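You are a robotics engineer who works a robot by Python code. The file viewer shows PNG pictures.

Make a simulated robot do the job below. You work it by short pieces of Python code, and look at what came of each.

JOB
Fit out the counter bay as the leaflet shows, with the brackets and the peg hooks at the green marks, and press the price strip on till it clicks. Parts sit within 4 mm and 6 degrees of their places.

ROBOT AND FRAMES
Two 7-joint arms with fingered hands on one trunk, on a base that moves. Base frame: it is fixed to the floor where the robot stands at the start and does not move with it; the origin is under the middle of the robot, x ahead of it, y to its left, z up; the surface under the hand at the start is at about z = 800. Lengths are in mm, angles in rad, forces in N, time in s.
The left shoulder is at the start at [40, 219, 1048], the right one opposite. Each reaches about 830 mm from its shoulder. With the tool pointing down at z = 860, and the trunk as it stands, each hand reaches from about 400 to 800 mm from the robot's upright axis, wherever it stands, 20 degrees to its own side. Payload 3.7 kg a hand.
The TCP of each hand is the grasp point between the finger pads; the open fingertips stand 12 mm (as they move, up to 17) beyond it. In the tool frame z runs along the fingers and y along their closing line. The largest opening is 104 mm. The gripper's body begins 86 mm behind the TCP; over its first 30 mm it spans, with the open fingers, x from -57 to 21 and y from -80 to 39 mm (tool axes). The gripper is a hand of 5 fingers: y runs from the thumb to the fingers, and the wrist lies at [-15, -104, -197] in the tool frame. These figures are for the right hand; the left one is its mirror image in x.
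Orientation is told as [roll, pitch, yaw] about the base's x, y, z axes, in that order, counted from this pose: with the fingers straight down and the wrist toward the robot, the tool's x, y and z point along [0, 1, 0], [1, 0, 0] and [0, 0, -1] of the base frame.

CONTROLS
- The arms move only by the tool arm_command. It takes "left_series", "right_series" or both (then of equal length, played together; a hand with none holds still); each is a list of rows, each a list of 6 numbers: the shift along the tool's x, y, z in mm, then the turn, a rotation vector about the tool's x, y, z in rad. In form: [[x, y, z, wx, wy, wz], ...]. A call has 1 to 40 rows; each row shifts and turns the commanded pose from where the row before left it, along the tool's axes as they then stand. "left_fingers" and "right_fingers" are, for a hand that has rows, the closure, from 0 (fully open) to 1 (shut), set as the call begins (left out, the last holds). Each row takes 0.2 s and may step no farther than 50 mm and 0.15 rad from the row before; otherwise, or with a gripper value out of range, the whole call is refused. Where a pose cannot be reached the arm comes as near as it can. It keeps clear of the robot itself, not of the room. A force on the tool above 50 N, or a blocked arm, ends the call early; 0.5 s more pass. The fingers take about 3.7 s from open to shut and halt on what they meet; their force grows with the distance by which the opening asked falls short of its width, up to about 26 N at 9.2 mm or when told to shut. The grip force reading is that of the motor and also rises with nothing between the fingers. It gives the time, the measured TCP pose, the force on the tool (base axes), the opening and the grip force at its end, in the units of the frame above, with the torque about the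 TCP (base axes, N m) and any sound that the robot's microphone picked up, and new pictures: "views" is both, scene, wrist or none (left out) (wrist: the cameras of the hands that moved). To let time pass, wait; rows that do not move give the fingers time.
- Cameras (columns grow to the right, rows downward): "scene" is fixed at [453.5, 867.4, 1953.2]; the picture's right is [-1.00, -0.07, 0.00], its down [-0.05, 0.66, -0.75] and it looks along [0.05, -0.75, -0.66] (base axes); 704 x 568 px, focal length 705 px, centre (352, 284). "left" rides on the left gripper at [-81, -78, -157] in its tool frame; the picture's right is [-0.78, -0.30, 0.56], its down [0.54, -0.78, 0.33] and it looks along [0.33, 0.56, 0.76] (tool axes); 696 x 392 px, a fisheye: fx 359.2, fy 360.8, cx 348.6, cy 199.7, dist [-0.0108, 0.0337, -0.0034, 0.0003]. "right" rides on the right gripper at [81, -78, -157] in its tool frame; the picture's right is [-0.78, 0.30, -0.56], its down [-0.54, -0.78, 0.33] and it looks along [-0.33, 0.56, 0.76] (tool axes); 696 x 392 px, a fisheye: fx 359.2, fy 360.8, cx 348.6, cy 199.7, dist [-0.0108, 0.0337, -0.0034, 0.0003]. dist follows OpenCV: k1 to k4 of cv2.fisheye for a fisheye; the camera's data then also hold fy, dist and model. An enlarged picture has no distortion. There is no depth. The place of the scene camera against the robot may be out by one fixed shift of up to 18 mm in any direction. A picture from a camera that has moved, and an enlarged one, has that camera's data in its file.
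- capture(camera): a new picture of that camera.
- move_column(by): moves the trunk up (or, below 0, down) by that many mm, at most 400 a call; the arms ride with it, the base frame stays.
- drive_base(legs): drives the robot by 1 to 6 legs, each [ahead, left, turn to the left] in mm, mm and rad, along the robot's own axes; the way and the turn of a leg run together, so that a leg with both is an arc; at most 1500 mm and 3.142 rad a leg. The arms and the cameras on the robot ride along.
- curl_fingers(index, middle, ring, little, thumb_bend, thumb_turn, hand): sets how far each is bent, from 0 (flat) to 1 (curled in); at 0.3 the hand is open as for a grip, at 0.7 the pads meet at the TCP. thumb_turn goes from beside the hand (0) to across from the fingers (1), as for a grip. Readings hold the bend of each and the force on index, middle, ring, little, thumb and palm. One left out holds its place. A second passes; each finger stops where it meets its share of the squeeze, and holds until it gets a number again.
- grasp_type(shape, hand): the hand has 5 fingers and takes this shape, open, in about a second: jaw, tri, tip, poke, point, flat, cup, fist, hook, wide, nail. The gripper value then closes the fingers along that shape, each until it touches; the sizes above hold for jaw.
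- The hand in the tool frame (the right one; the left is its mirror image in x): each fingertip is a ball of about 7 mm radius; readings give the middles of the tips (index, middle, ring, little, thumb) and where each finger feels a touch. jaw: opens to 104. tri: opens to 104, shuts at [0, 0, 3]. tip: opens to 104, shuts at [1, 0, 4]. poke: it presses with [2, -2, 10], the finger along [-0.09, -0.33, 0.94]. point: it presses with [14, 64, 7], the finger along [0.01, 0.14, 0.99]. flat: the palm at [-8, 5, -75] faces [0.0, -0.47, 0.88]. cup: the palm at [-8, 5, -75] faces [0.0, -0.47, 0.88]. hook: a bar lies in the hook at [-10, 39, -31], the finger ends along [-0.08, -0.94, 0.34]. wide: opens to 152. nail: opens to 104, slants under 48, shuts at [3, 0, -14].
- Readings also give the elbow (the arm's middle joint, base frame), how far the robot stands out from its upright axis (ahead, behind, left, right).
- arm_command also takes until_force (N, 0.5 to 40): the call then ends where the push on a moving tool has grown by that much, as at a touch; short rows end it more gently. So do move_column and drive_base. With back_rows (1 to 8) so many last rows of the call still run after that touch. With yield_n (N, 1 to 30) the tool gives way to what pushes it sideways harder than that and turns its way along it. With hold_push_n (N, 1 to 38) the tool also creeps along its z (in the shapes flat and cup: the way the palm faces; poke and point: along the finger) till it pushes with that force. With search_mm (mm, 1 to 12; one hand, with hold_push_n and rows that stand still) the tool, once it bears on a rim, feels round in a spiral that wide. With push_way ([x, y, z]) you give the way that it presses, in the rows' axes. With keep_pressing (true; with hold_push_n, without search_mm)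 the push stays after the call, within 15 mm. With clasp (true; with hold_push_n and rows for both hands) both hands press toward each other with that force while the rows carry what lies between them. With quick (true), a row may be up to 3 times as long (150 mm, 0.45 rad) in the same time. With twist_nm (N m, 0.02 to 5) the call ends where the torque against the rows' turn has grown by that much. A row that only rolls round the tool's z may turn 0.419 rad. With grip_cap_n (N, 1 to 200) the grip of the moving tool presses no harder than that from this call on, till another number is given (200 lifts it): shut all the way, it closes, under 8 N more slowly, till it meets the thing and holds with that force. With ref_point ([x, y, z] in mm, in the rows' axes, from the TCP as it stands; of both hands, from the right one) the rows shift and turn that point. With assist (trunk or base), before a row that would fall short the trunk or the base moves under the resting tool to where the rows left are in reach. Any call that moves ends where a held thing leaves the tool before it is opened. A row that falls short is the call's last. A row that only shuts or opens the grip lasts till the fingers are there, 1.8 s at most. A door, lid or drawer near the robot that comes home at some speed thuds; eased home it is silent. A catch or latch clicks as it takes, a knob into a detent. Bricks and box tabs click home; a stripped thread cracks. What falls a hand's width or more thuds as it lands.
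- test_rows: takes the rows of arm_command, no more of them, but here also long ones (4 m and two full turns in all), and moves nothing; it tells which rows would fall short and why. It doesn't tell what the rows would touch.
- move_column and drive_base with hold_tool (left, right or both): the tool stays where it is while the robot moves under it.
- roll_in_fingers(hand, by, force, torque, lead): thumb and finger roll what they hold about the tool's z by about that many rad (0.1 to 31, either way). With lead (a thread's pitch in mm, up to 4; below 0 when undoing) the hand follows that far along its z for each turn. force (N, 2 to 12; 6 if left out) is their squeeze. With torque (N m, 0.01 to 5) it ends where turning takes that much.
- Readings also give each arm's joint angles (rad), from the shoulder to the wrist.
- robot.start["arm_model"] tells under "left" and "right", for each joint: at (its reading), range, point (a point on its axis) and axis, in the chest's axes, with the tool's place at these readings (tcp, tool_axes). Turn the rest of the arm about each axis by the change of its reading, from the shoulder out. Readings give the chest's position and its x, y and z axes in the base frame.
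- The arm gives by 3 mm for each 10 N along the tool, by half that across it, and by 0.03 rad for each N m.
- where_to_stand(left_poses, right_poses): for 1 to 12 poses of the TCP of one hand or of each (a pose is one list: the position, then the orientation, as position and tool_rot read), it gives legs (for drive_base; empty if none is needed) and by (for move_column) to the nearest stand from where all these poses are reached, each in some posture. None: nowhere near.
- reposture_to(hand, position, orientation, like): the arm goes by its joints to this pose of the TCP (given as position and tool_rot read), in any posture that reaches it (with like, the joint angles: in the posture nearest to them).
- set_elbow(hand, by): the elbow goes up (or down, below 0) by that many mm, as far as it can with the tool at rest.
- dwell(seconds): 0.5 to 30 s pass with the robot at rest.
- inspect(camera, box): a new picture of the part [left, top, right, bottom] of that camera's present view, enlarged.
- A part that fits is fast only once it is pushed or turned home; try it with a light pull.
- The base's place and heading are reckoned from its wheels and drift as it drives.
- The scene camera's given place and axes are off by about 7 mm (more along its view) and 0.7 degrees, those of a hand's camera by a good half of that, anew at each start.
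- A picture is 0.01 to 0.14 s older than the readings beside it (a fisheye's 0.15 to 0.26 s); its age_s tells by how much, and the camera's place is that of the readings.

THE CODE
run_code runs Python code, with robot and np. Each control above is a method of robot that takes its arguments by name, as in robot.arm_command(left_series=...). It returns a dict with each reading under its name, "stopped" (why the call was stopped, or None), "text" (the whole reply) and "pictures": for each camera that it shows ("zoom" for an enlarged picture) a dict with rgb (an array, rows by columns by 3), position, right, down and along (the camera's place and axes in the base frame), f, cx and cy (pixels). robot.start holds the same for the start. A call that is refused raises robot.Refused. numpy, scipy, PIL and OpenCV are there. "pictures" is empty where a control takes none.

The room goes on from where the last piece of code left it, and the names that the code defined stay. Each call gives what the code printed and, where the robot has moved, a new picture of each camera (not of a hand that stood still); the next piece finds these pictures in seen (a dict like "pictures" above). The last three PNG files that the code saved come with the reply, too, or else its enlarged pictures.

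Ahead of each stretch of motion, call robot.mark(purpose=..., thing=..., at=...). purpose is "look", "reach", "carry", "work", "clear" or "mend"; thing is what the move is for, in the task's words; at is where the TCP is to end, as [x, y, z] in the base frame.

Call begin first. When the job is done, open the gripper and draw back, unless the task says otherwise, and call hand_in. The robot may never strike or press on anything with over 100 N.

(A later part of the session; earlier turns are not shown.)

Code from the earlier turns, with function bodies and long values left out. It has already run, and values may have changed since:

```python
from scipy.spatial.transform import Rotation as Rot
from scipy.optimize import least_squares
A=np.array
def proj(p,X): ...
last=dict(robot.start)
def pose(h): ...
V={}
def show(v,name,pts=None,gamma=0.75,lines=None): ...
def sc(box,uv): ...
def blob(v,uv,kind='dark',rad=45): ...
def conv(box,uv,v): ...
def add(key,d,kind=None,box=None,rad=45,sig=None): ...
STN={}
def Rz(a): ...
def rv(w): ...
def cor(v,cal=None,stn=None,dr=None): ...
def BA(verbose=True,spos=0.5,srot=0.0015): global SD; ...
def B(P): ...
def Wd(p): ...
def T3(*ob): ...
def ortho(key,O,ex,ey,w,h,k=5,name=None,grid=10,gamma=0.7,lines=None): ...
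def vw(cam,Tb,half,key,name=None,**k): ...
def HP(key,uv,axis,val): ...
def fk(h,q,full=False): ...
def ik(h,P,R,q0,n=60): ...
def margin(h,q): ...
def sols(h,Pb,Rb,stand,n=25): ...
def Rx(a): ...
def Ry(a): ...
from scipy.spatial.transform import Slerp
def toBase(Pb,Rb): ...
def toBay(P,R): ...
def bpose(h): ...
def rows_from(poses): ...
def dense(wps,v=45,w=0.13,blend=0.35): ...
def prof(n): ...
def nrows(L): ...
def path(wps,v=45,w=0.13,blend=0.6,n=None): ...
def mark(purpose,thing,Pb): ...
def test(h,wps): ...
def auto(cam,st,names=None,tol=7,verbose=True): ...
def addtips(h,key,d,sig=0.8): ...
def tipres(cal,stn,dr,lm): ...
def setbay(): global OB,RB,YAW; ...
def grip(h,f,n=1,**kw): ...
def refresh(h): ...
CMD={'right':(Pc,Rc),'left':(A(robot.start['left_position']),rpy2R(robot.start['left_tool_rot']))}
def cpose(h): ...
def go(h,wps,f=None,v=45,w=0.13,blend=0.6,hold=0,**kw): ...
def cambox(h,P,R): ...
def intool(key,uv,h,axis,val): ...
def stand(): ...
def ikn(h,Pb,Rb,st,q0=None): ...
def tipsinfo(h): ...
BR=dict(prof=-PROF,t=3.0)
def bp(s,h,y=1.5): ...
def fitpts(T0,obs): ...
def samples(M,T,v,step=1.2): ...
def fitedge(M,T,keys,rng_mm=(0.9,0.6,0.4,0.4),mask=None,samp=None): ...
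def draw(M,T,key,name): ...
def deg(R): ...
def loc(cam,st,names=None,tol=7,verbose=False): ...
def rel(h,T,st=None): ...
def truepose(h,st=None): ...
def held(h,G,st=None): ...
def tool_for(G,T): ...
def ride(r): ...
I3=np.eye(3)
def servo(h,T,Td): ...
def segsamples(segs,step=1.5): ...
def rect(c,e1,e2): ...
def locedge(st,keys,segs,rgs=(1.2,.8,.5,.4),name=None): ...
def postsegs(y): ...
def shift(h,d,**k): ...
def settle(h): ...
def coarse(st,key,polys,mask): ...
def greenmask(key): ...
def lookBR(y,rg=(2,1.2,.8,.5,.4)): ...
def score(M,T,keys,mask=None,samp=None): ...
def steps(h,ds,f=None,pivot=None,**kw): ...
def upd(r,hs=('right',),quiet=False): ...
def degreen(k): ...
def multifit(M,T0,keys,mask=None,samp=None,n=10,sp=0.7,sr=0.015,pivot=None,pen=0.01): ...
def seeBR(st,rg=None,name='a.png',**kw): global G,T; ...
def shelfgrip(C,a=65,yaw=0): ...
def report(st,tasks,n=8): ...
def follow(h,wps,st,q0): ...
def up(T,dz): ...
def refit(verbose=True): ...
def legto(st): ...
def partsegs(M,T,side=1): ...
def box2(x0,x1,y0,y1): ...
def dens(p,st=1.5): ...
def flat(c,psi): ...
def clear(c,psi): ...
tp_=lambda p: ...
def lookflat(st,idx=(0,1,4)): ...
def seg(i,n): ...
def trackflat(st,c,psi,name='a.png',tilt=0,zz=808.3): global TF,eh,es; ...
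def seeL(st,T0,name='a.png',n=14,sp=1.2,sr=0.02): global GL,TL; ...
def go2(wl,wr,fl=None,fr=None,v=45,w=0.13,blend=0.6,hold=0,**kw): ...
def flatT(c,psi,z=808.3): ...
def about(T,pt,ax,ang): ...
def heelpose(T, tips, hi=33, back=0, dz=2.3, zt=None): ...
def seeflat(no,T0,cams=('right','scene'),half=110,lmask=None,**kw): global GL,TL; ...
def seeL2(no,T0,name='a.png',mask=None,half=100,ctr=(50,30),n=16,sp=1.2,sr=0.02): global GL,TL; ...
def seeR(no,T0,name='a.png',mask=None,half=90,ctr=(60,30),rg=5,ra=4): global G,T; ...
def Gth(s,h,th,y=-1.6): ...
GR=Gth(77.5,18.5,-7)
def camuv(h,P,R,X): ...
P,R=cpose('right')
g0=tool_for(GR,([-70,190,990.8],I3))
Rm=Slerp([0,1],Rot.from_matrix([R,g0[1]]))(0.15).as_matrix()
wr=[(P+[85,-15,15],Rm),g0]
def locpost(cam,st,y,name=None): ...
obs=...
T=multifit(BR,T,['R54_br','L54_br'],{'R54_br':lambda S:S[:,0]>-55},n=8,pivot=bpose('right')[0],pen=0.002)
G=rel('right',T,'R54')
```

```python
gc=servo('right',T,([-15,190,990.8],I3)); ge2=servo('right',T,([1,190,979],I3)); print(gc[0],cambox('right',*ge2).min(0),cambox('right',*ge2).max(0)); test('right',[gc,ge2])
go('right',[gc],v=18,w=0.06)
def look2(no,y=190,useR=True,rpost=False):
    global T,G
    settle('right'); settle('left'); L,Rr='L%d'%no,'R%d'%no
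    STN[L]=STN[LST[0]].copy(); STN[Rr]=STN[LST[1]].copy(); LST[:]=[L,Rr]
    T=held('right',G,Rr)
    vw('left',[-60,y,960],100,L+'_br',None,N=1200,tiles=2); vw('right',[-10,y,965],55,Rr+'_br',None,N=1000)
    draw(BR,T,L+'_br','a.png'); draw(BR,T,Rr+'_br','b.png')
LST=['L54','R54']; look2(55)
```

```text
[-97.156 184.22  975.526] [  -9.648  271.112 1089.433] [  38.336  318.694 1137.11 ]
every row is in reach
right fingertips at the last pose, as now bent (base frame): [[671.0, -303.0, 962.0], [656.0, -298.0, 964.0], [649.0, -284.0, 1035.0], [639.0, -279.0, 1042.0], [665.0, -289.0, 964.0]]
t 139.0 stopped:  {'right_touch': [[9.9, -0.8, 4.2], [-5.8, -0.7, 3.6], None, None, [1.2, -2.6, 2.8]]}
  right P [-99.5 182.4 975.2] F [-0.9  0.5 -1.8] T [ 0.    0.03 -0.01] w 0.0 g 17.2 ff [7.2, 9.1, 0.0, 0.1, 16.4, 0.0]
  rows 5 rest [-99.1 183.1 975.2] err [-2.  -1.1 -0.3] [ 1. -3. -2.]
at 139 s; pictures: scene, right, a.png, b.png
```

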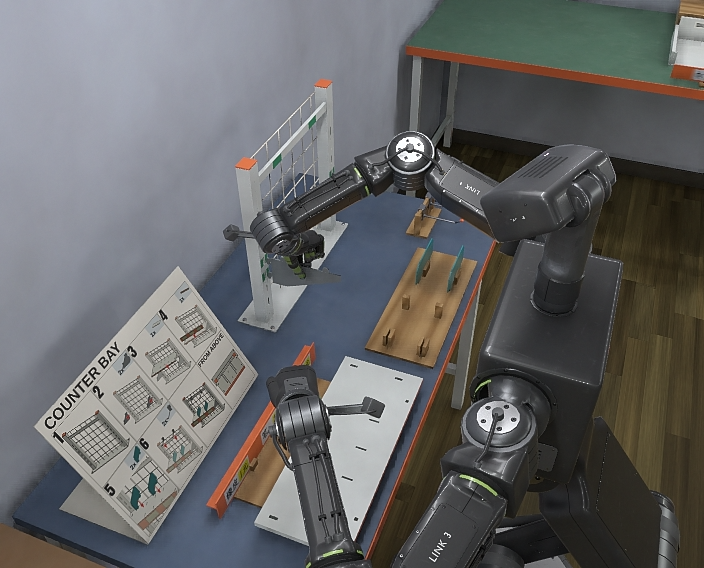

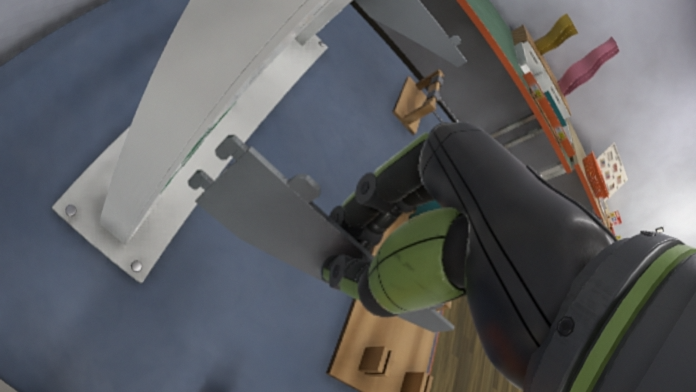

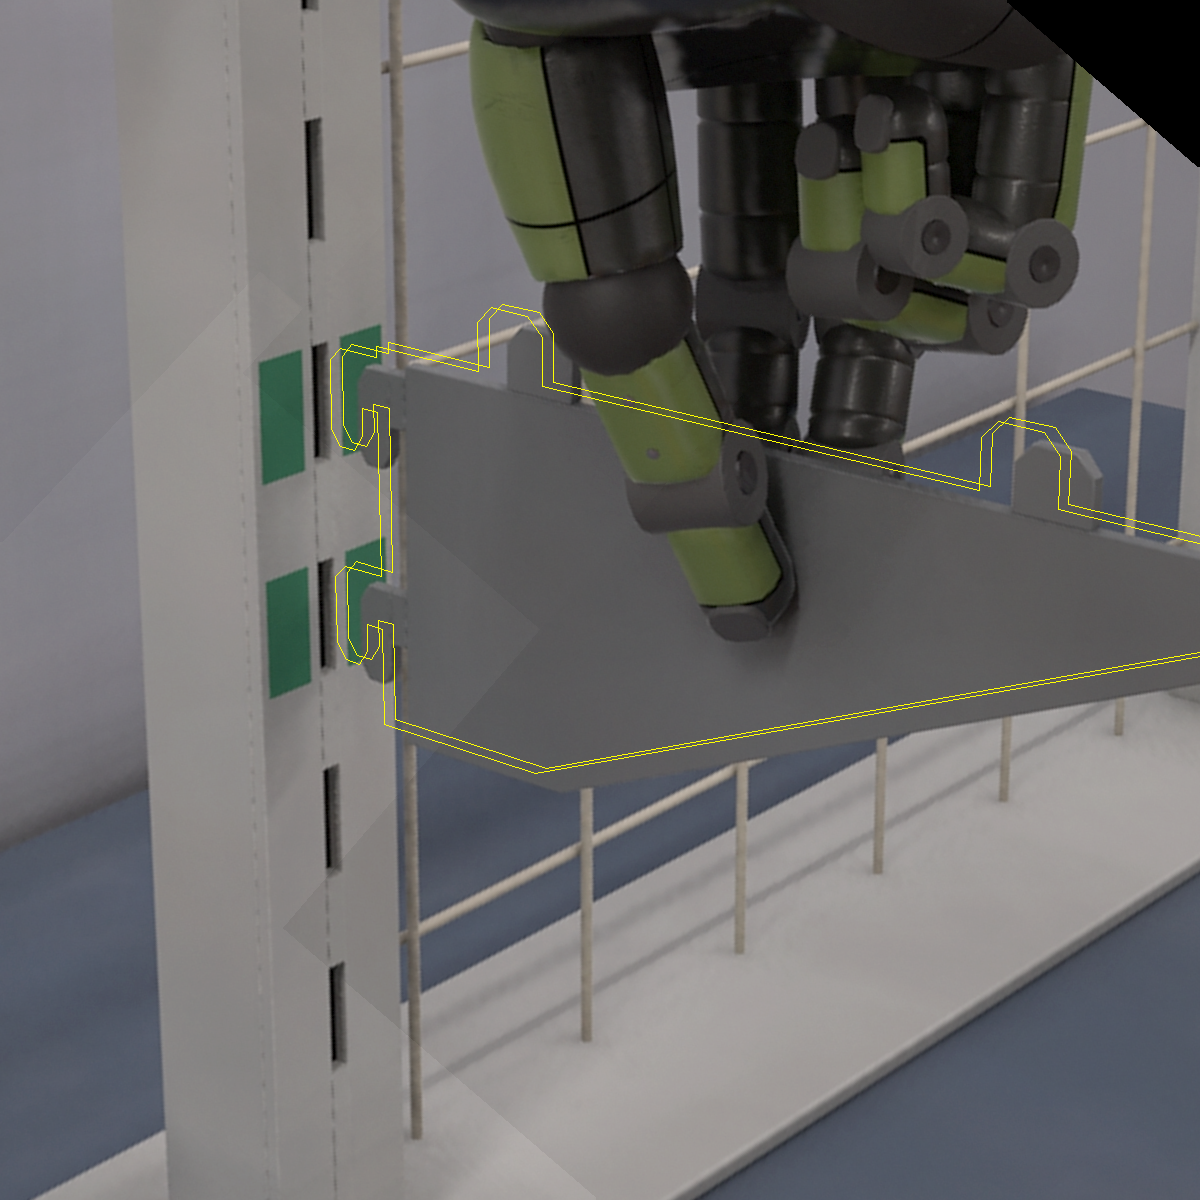

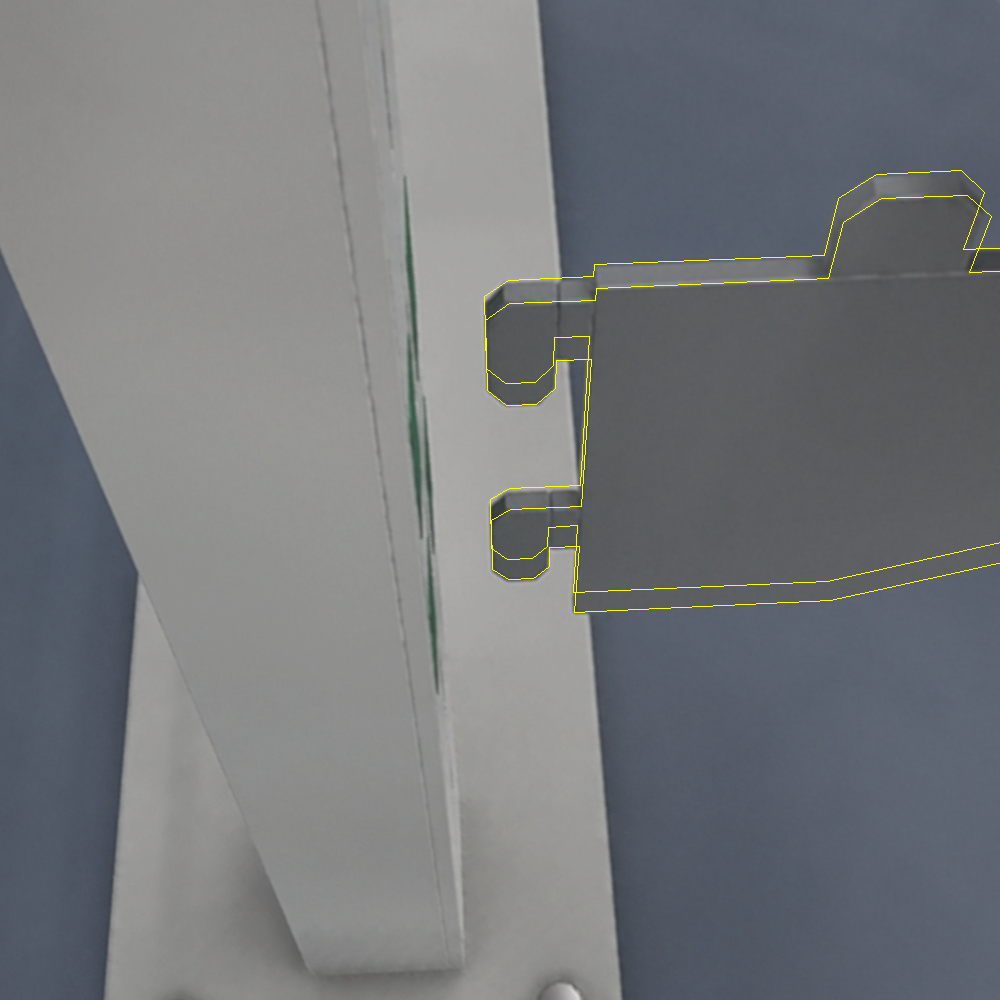

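```python
def jointfit(no,pts,y=190):
    global T,G
    L,Rr='L%d'%no,'R%d'%no
    vw('left',[-55,y,960],95,L+'_br',None,N=1200); k=L+'_br'; sg=postsegs(y)
    locpost('left',L,y)
    T0=held('right',G,Rr); T0=multifit(BR,T0,[Rr+'_br'],{Rr+'_br':lambda S:(S[:,0]>-45)&(S[:,0]<max(0.5,-T0[0][0]))},n=4,pen=0.004); G1=rel('right',T0,Rr); print('G change',G1[0]-G[0],deg(G[1].T@G1[1]))
    s0_=STN[Rr].copy()
    def res(x): return np.concatenate([(proj(cor(V[Rr+'_br'],stn={Rr:x}),Wd(p))-uv)/[1,4] for p,uv in pts]+[(x[:3]-s0_[:3])/3,(x[3:]-s0_[3:])/0.004])
    s=least_squares(res,s0_,x_scale=[1,1,1,.003,.003,.003]); STN[Rr]=s.x; print(s.fun.round(1),RB.T@s.x[:3])
    T=held('right',G,Rr); print('right only',T[0],deg(T[1]))
    degreen(k); v=cor(V[k]); best=max(((score(BR,(T[0]+RB.T@(v['right']*a+v['down']*b),T[1]),[k]),a,b) for a in np.arange(-6,6,.3) for b in np.arange(-6,6,.3))); print('left offset',best)
    T=(T[0]+RB.T@(v['right']*best[1]+v['down']*best[2]),T[1]); Tl=multifit(BR,T,[k],n=6,pen=0.004); print('left only',Tl[0],deg(Tl[1]))
    # hook tips: left-camera rays cut with the x given by the right camera
    Tr=held('right',G,Rr); out=[]
    for hh in(10.85,50.85):
        pr=Tr[0]+Tr[1]@bp(-11,hh,0); u=proj(v,Wd(Tl[0]+Tl[1]@bp(-11,hh,0))); out.append(HP(k,u,'x',pr[0])); print('hook',pr.round(2),out[-1].round(2))
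    draw(BR,Tl,k,'a.png'); show(cor(V[Rr+'_br']),'b.png',lines=[Wd(A(s_)) for s_ in sg]); return out
hk=jointfit(55,[([0,174.5,991],(405,175)),([0,205.5,929],(438,695)),([0,205.5,969],(421.5,542))])
```

```text
locedge L55 [144] [0.74 1.69 0.24] [0.9 0.3 3.5] med 0.034
score 0.625
G change [0.138 0.548 1.058] [ 0.32 -0.13  0.17]
[-0.1  0.4 -0.2  0.   0.3 -0.5 -1.3  0.1 -0.7  0.1  0.1 -0.1] [ 2.949  3.701 -1.241]
right only [-18.738 189.24  991.569] [ 0.11  0.05 -0.1 ]
left offset (np.float64(0.4404515391531611), np.float64(0.8999999999999959), np.float64(1.1999999999999957))
score 0.435
left only [-19.222 189.924 990.922] [ 0.04 -0.32  0.73]
hook [ -7.75 189.24 980.71] [ -7.75 189.63 979.94]
hook [ -7.78 189.32 940.71] [ -7.78 189.93 940.05]
at 139 s; pictures: a.png, b.png
```

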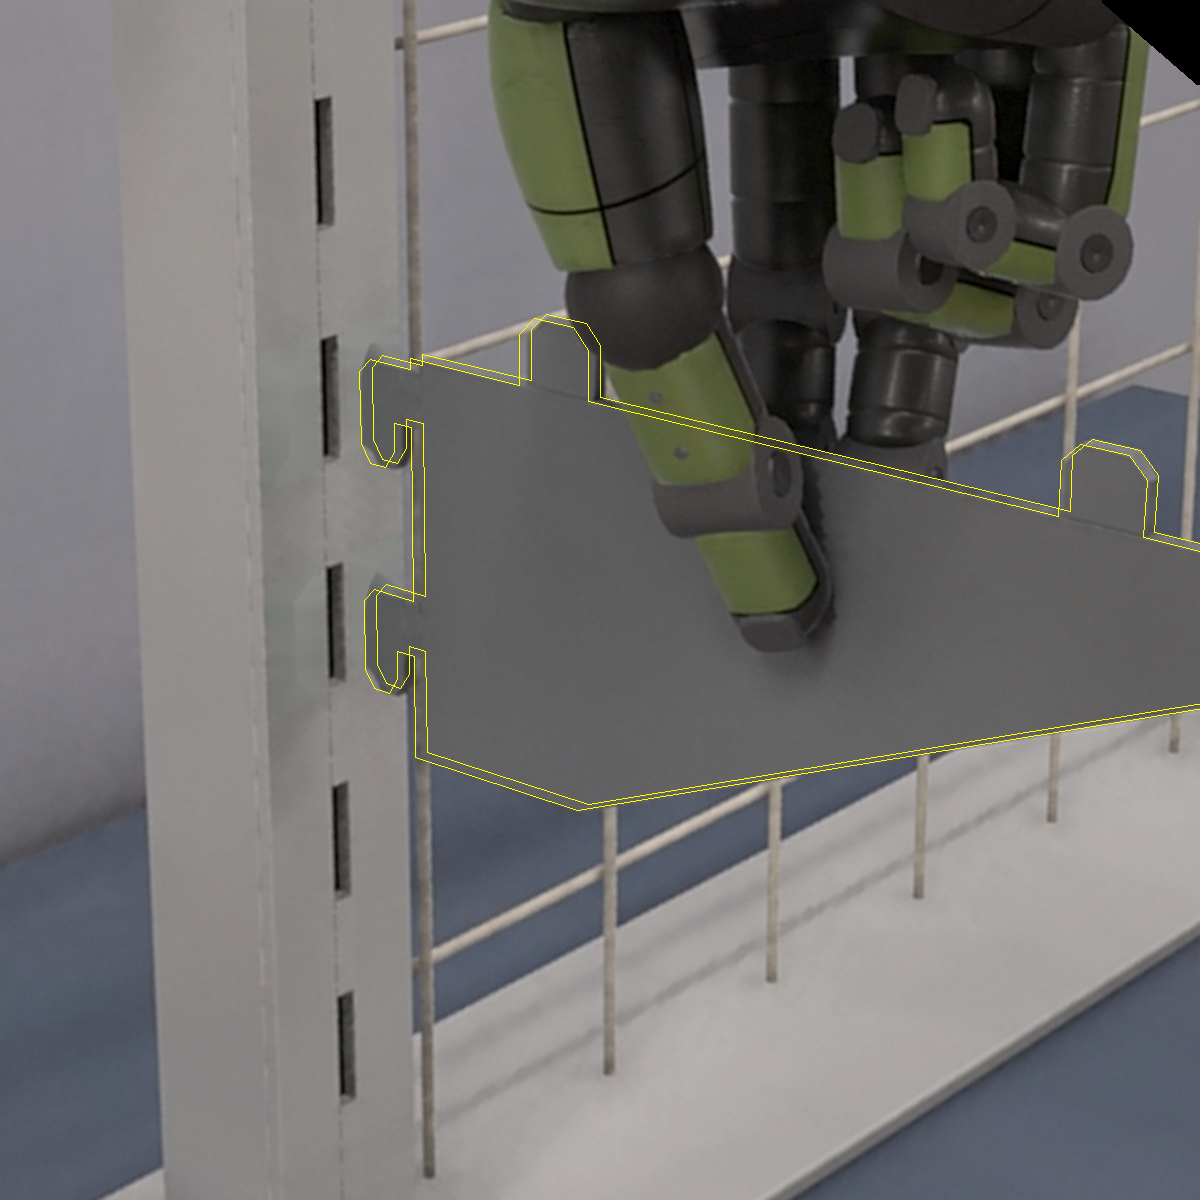

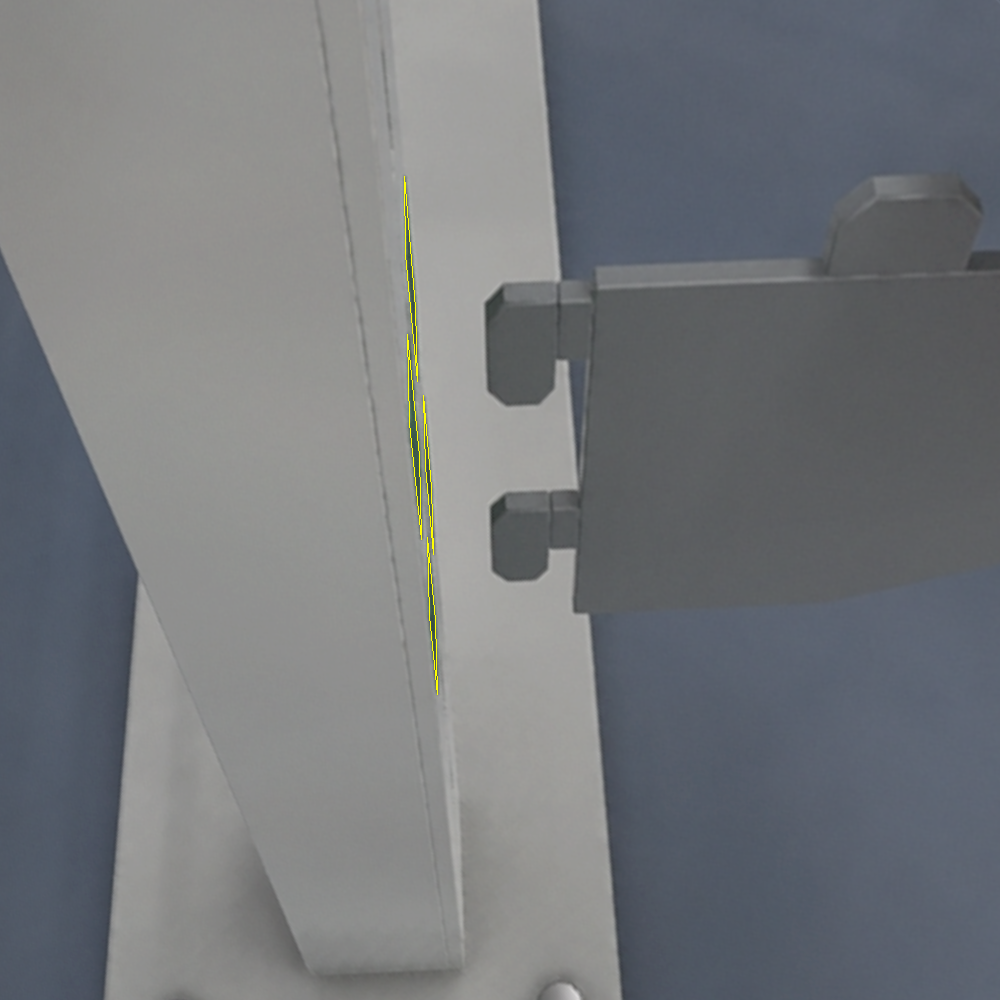

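```python
P,R=cpose('right'); mark('carry','bracket',P+[19.5,0.4,0])
steps('right',[[3,0.3,0],[3,0.1,0],[2,0,0],[2,0,0],[2,0,0],[2.5,0,0],[2.5,0,0],[2,0,0],[1.5,0,0]],until_force=3)
look2(56)
```

```text
t 140.2 stopped: stopped in row 4 (right hand): the force on the tool changed by as much as was asked; the commanded pose now l {'right_touch': [[10.1, -0.2, 4.2], [-6.1, -1.1, 4.6], None, None, [1.0, -2.6, 3.3]]}
  right P [-91.8 181.9 974.4] F [-0.2  0.4 -2.1] T [-0.01 -0.    0.  ] w 0.0 g 17.2 ff [7.3, 9.4, 0.0, 0.1, 16.6, 0.0]
  rest [-94.  181.8 974.6] cmd [-94.  184.6 975.5]
at 140 s; pictures: scene, right, a.png, b.png
```

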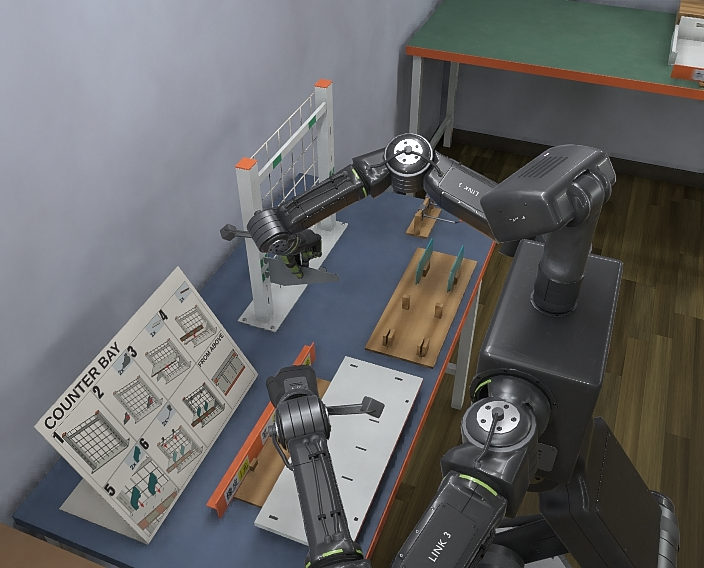

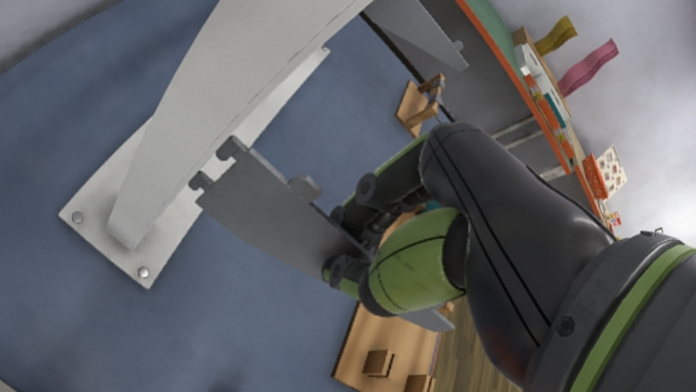

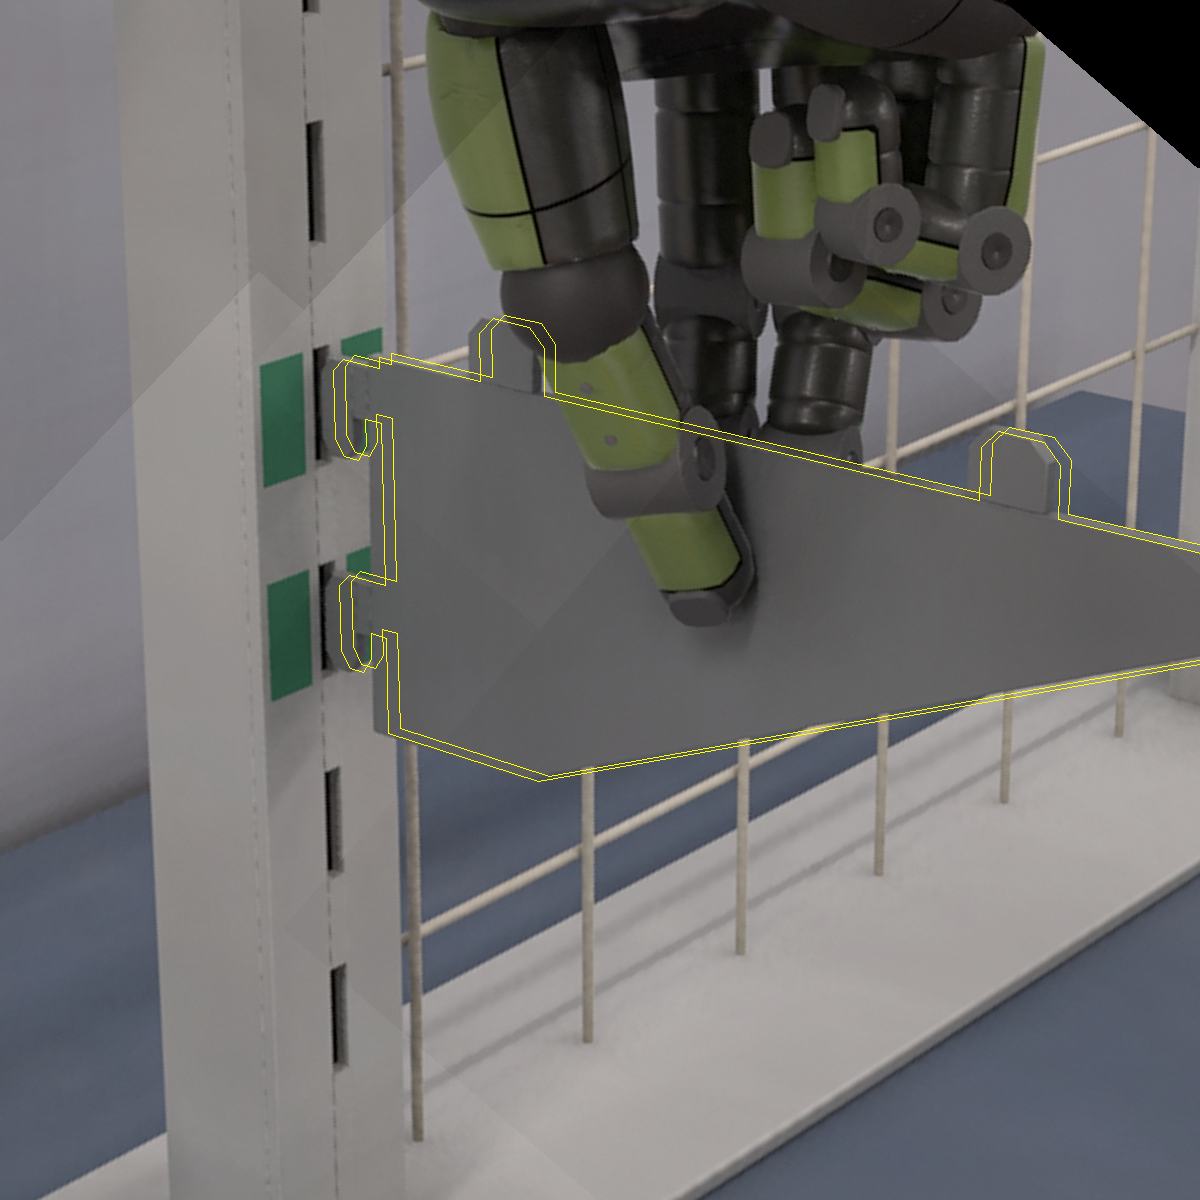

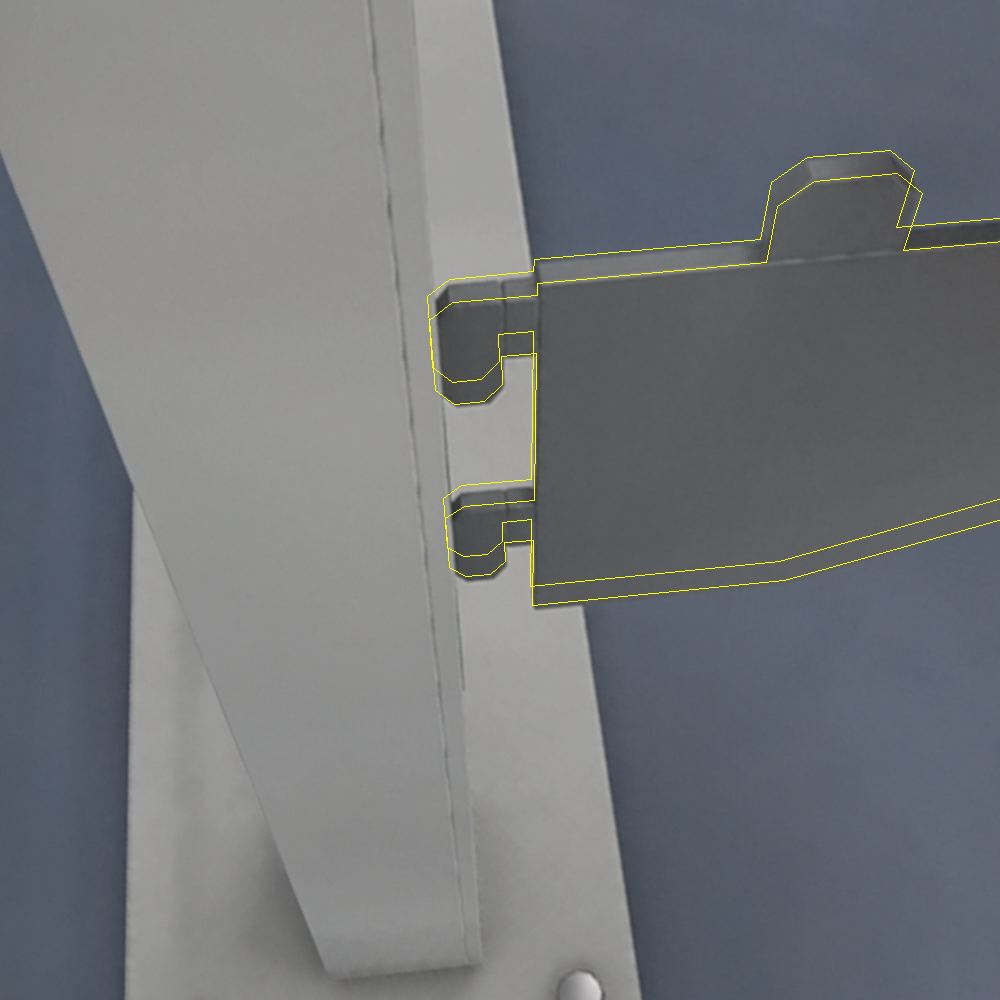

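```python
vw('left',[0,190,960],38,'L56_z',None,N=1000); ortho('L56_z',[0.3,205,995],[0,-1,0],[0,0,-1],40,70,14,'a.png',grid=5);
```

```text
at 140 s; pictures: a.png
```

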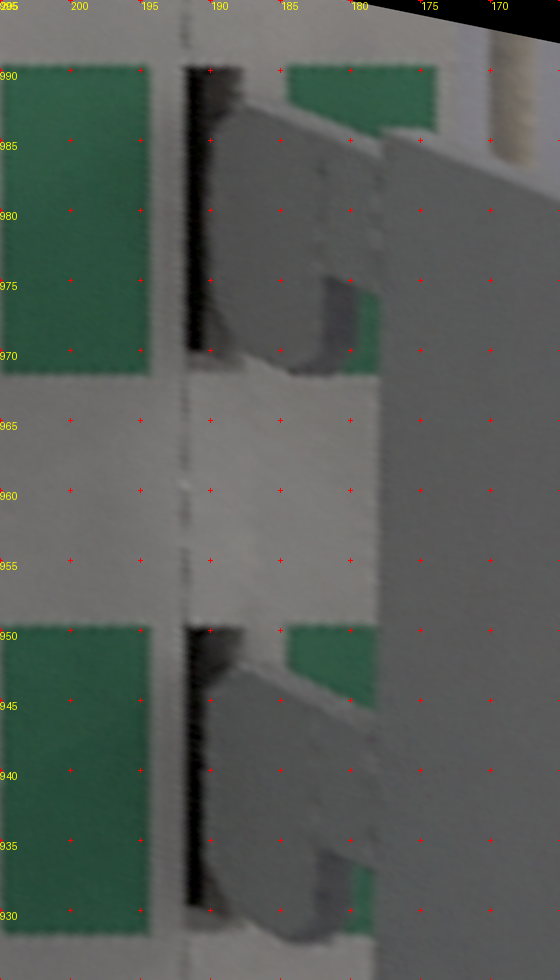

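```python
steps('right',[[0.3,0.7,0.3],[0.8,0.4,0],[1,0.3,0],[1.5,0,0],[2.5,0,0],[2.5,0,0],[2,0,0],[1.5,0,0],[1,0,0]],until_force=4)
look2(57)
```

```text
t 141.5 stopped: stopped in row 4 (right hand): the force on the tool changed by as much as was asked; the commanded pose now l {'right_touch': [[9.7, 0.1, 4.1], [-5.8, -0.3, 4.8], None, None, [1.2, -2.6, 2.5]]}
  right P [-93.3 184.3 975.3] F [-3.4 -0.7 -1.7] T [ 0.    0.   -0.04] w 0.0 g 17.2 ff [7.7, 8.9, 0.0, 0.1, 16.3, 0.1]
  rest [-93.3 183.4 974.9] cmd [-93.3 186.  975.8]
at 141 s; pictures: scene, a.png, b.png
```

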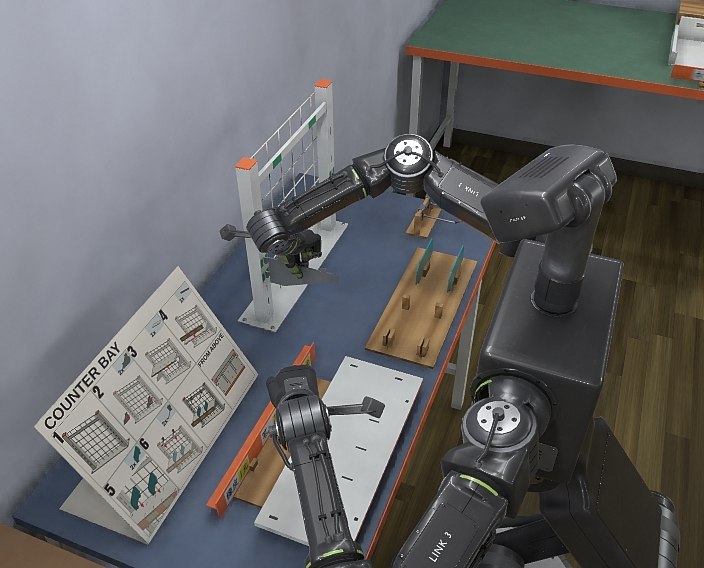

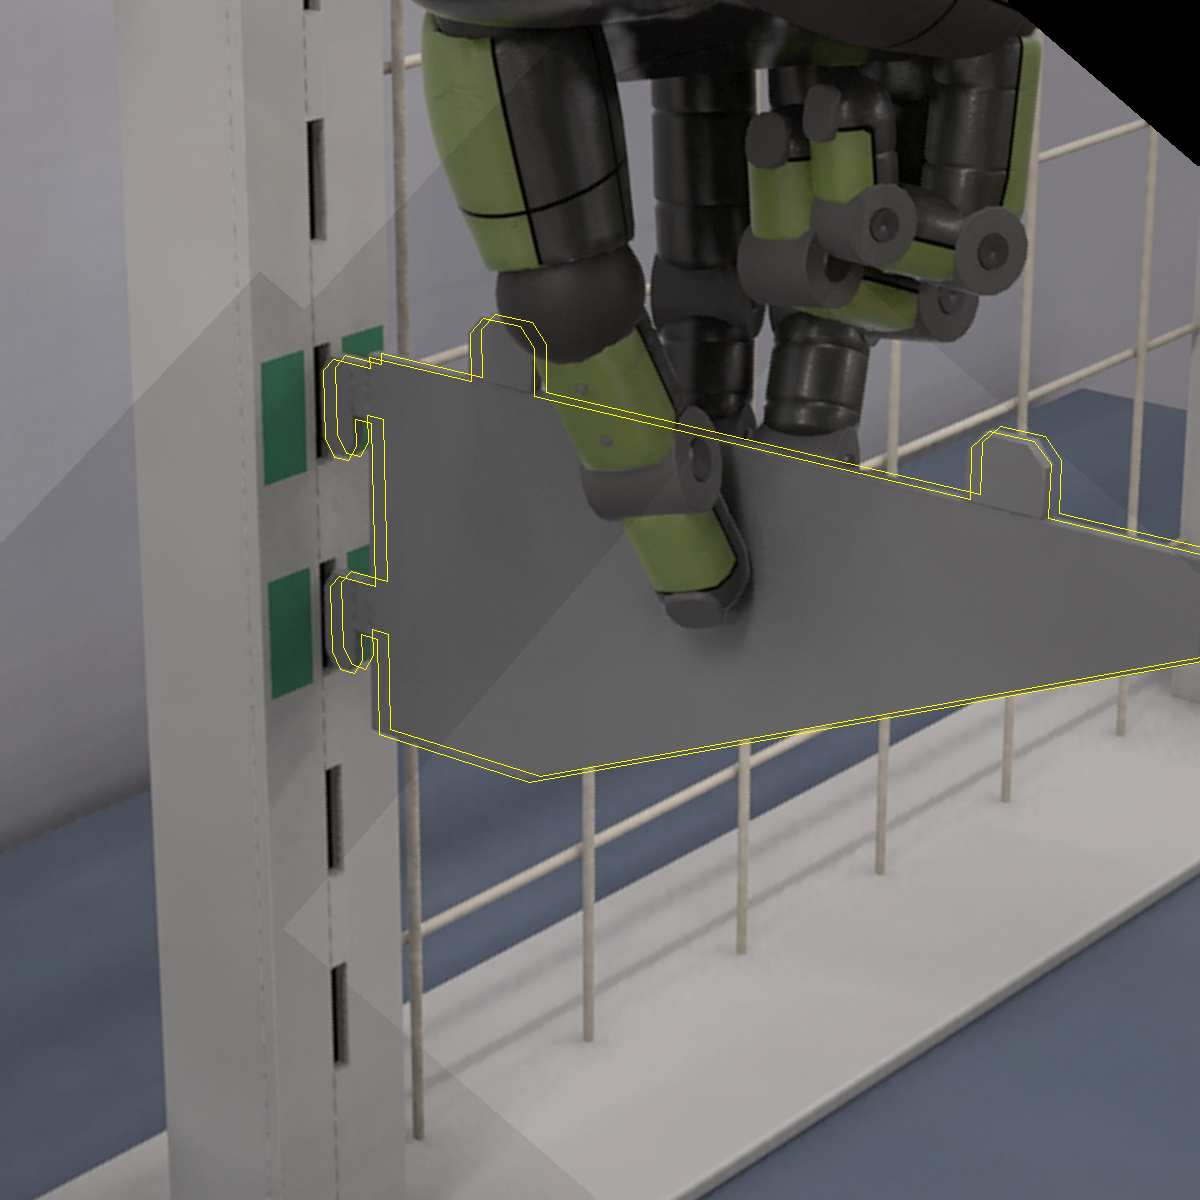

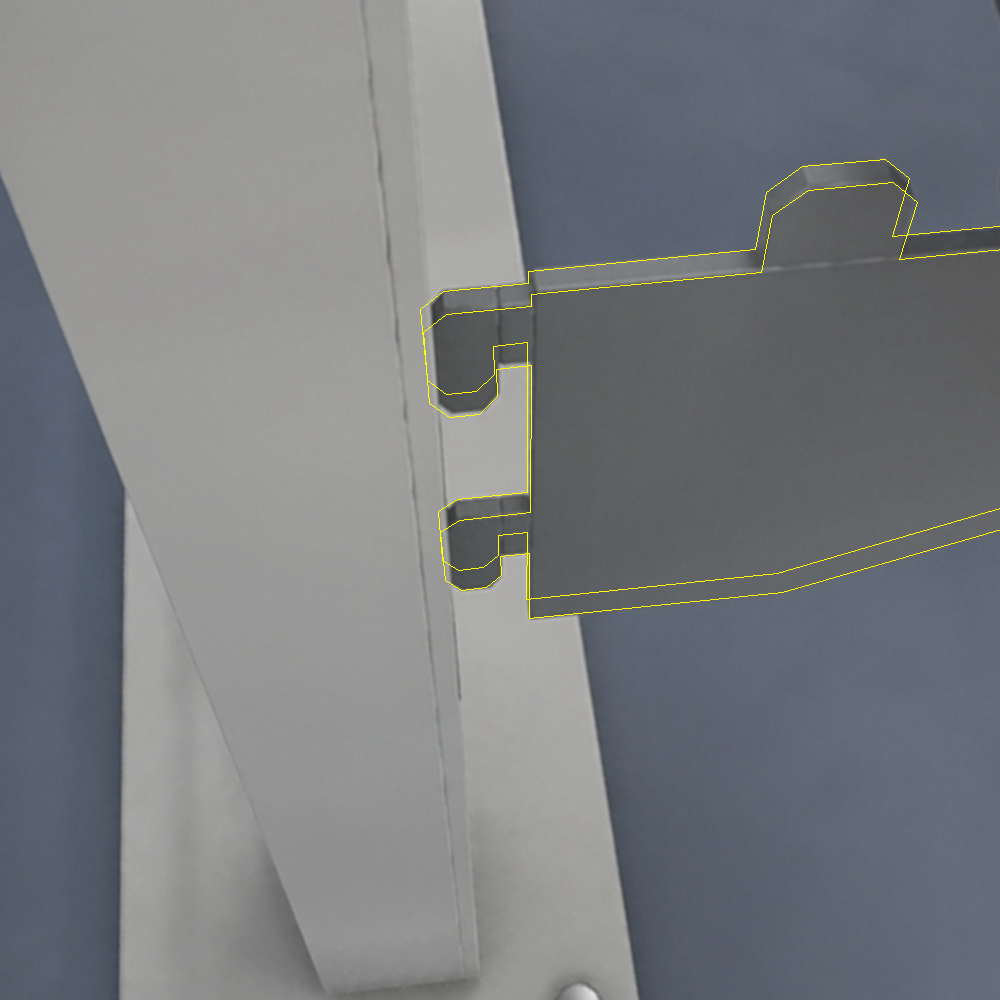

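```python
steps('right',[[-1.0,0,0],[0,0,0]])
settle('left'); STN['L58']=STN['L57'].copy(); vw('left',[0,190,960],38,'L58_z',None,N=1000); ortho('L58_z',[0.3,205,995],[0,-1,0],[0,0,-1],40,70,14,'a.png',grid=5);
STN['R58']=STN['R57'].copy(); vw('right',[-5,190,965],30,'R58_z','b.png',N=700);
```

```text
t 142.5 stopped:  {'right_touch': [[10.3, 0.8, 4.0], [-6.2, -1.3, 3.5], None, None, [0.9, -2.8, 2.9]]}
  right P [-92.4 183.1 975. ] F [ 0.6 -0.3 -1.1] T [-0.03  0.01  0.03] w 0.0 g 17.0 ff [7.2, 9.0, 0.0, 0.1, 16.3, 0.1]
  rest [-94.8 183.2 972.9] cmd [-94.3 186.  975.8]
at 143 s; pictures: scene, a.png, b.png
```

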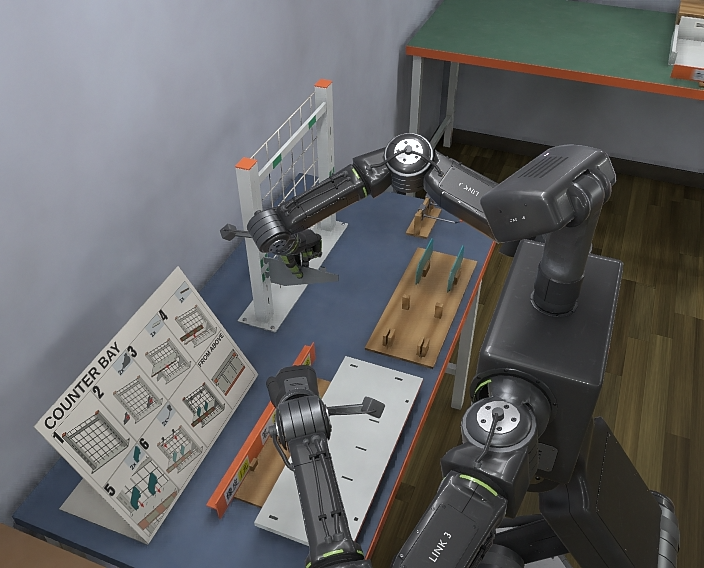

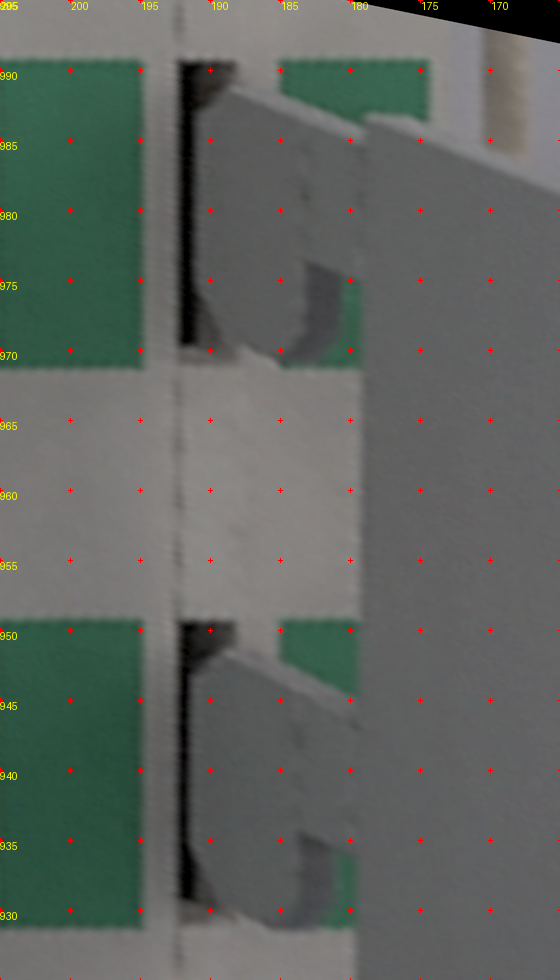

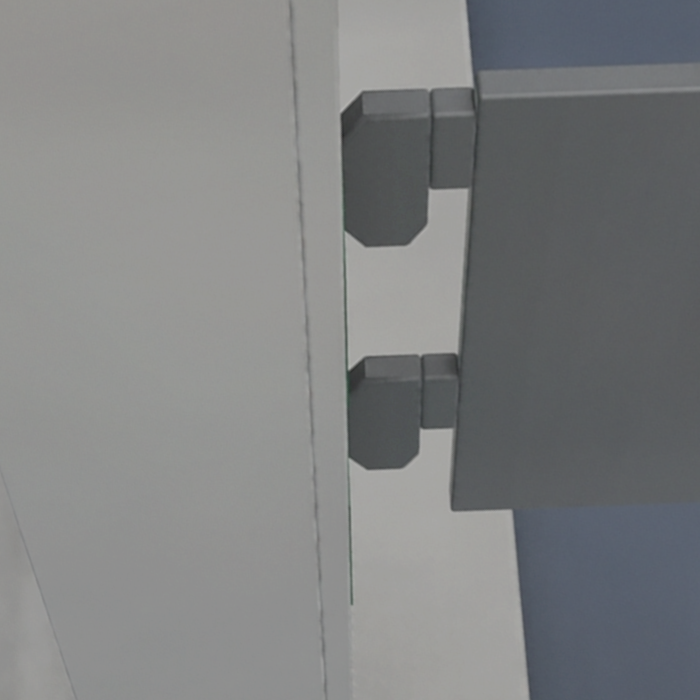

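```python
steps('right',[[0.3,0.3,0],[1.5,0.1,0],[2.5,0,0],[3,0,0],[2.5,0,0],[2,0,0],[1.5,0,0],[1,0,0]],until_force=4)
look2(59)
```

```text
t 144.9 stopped: stopped in row 8 (right hand): the force on the tool changed by as much as was asked; the commanded pose now l {'right_touch': [[10.0, 0.8, 4.1], [-5.7, -0.9, 3.9], None, None, [0.7, -3.1, 2.2]]}
  right P [-81.3 183.9 975. ] F [-3.1 -0.9 -1.2] T [-0.04  0.03  0.  ] w 0.0 g 17.2 ff [7.7, 9.0, 0.0, 0.0, 16.7, 0.0]
  rest [-83.4 182.7 974.7] cmd [-83.4 186.4 975.8]
at 145 s; pictures: scene, right, a.png, b.png
```

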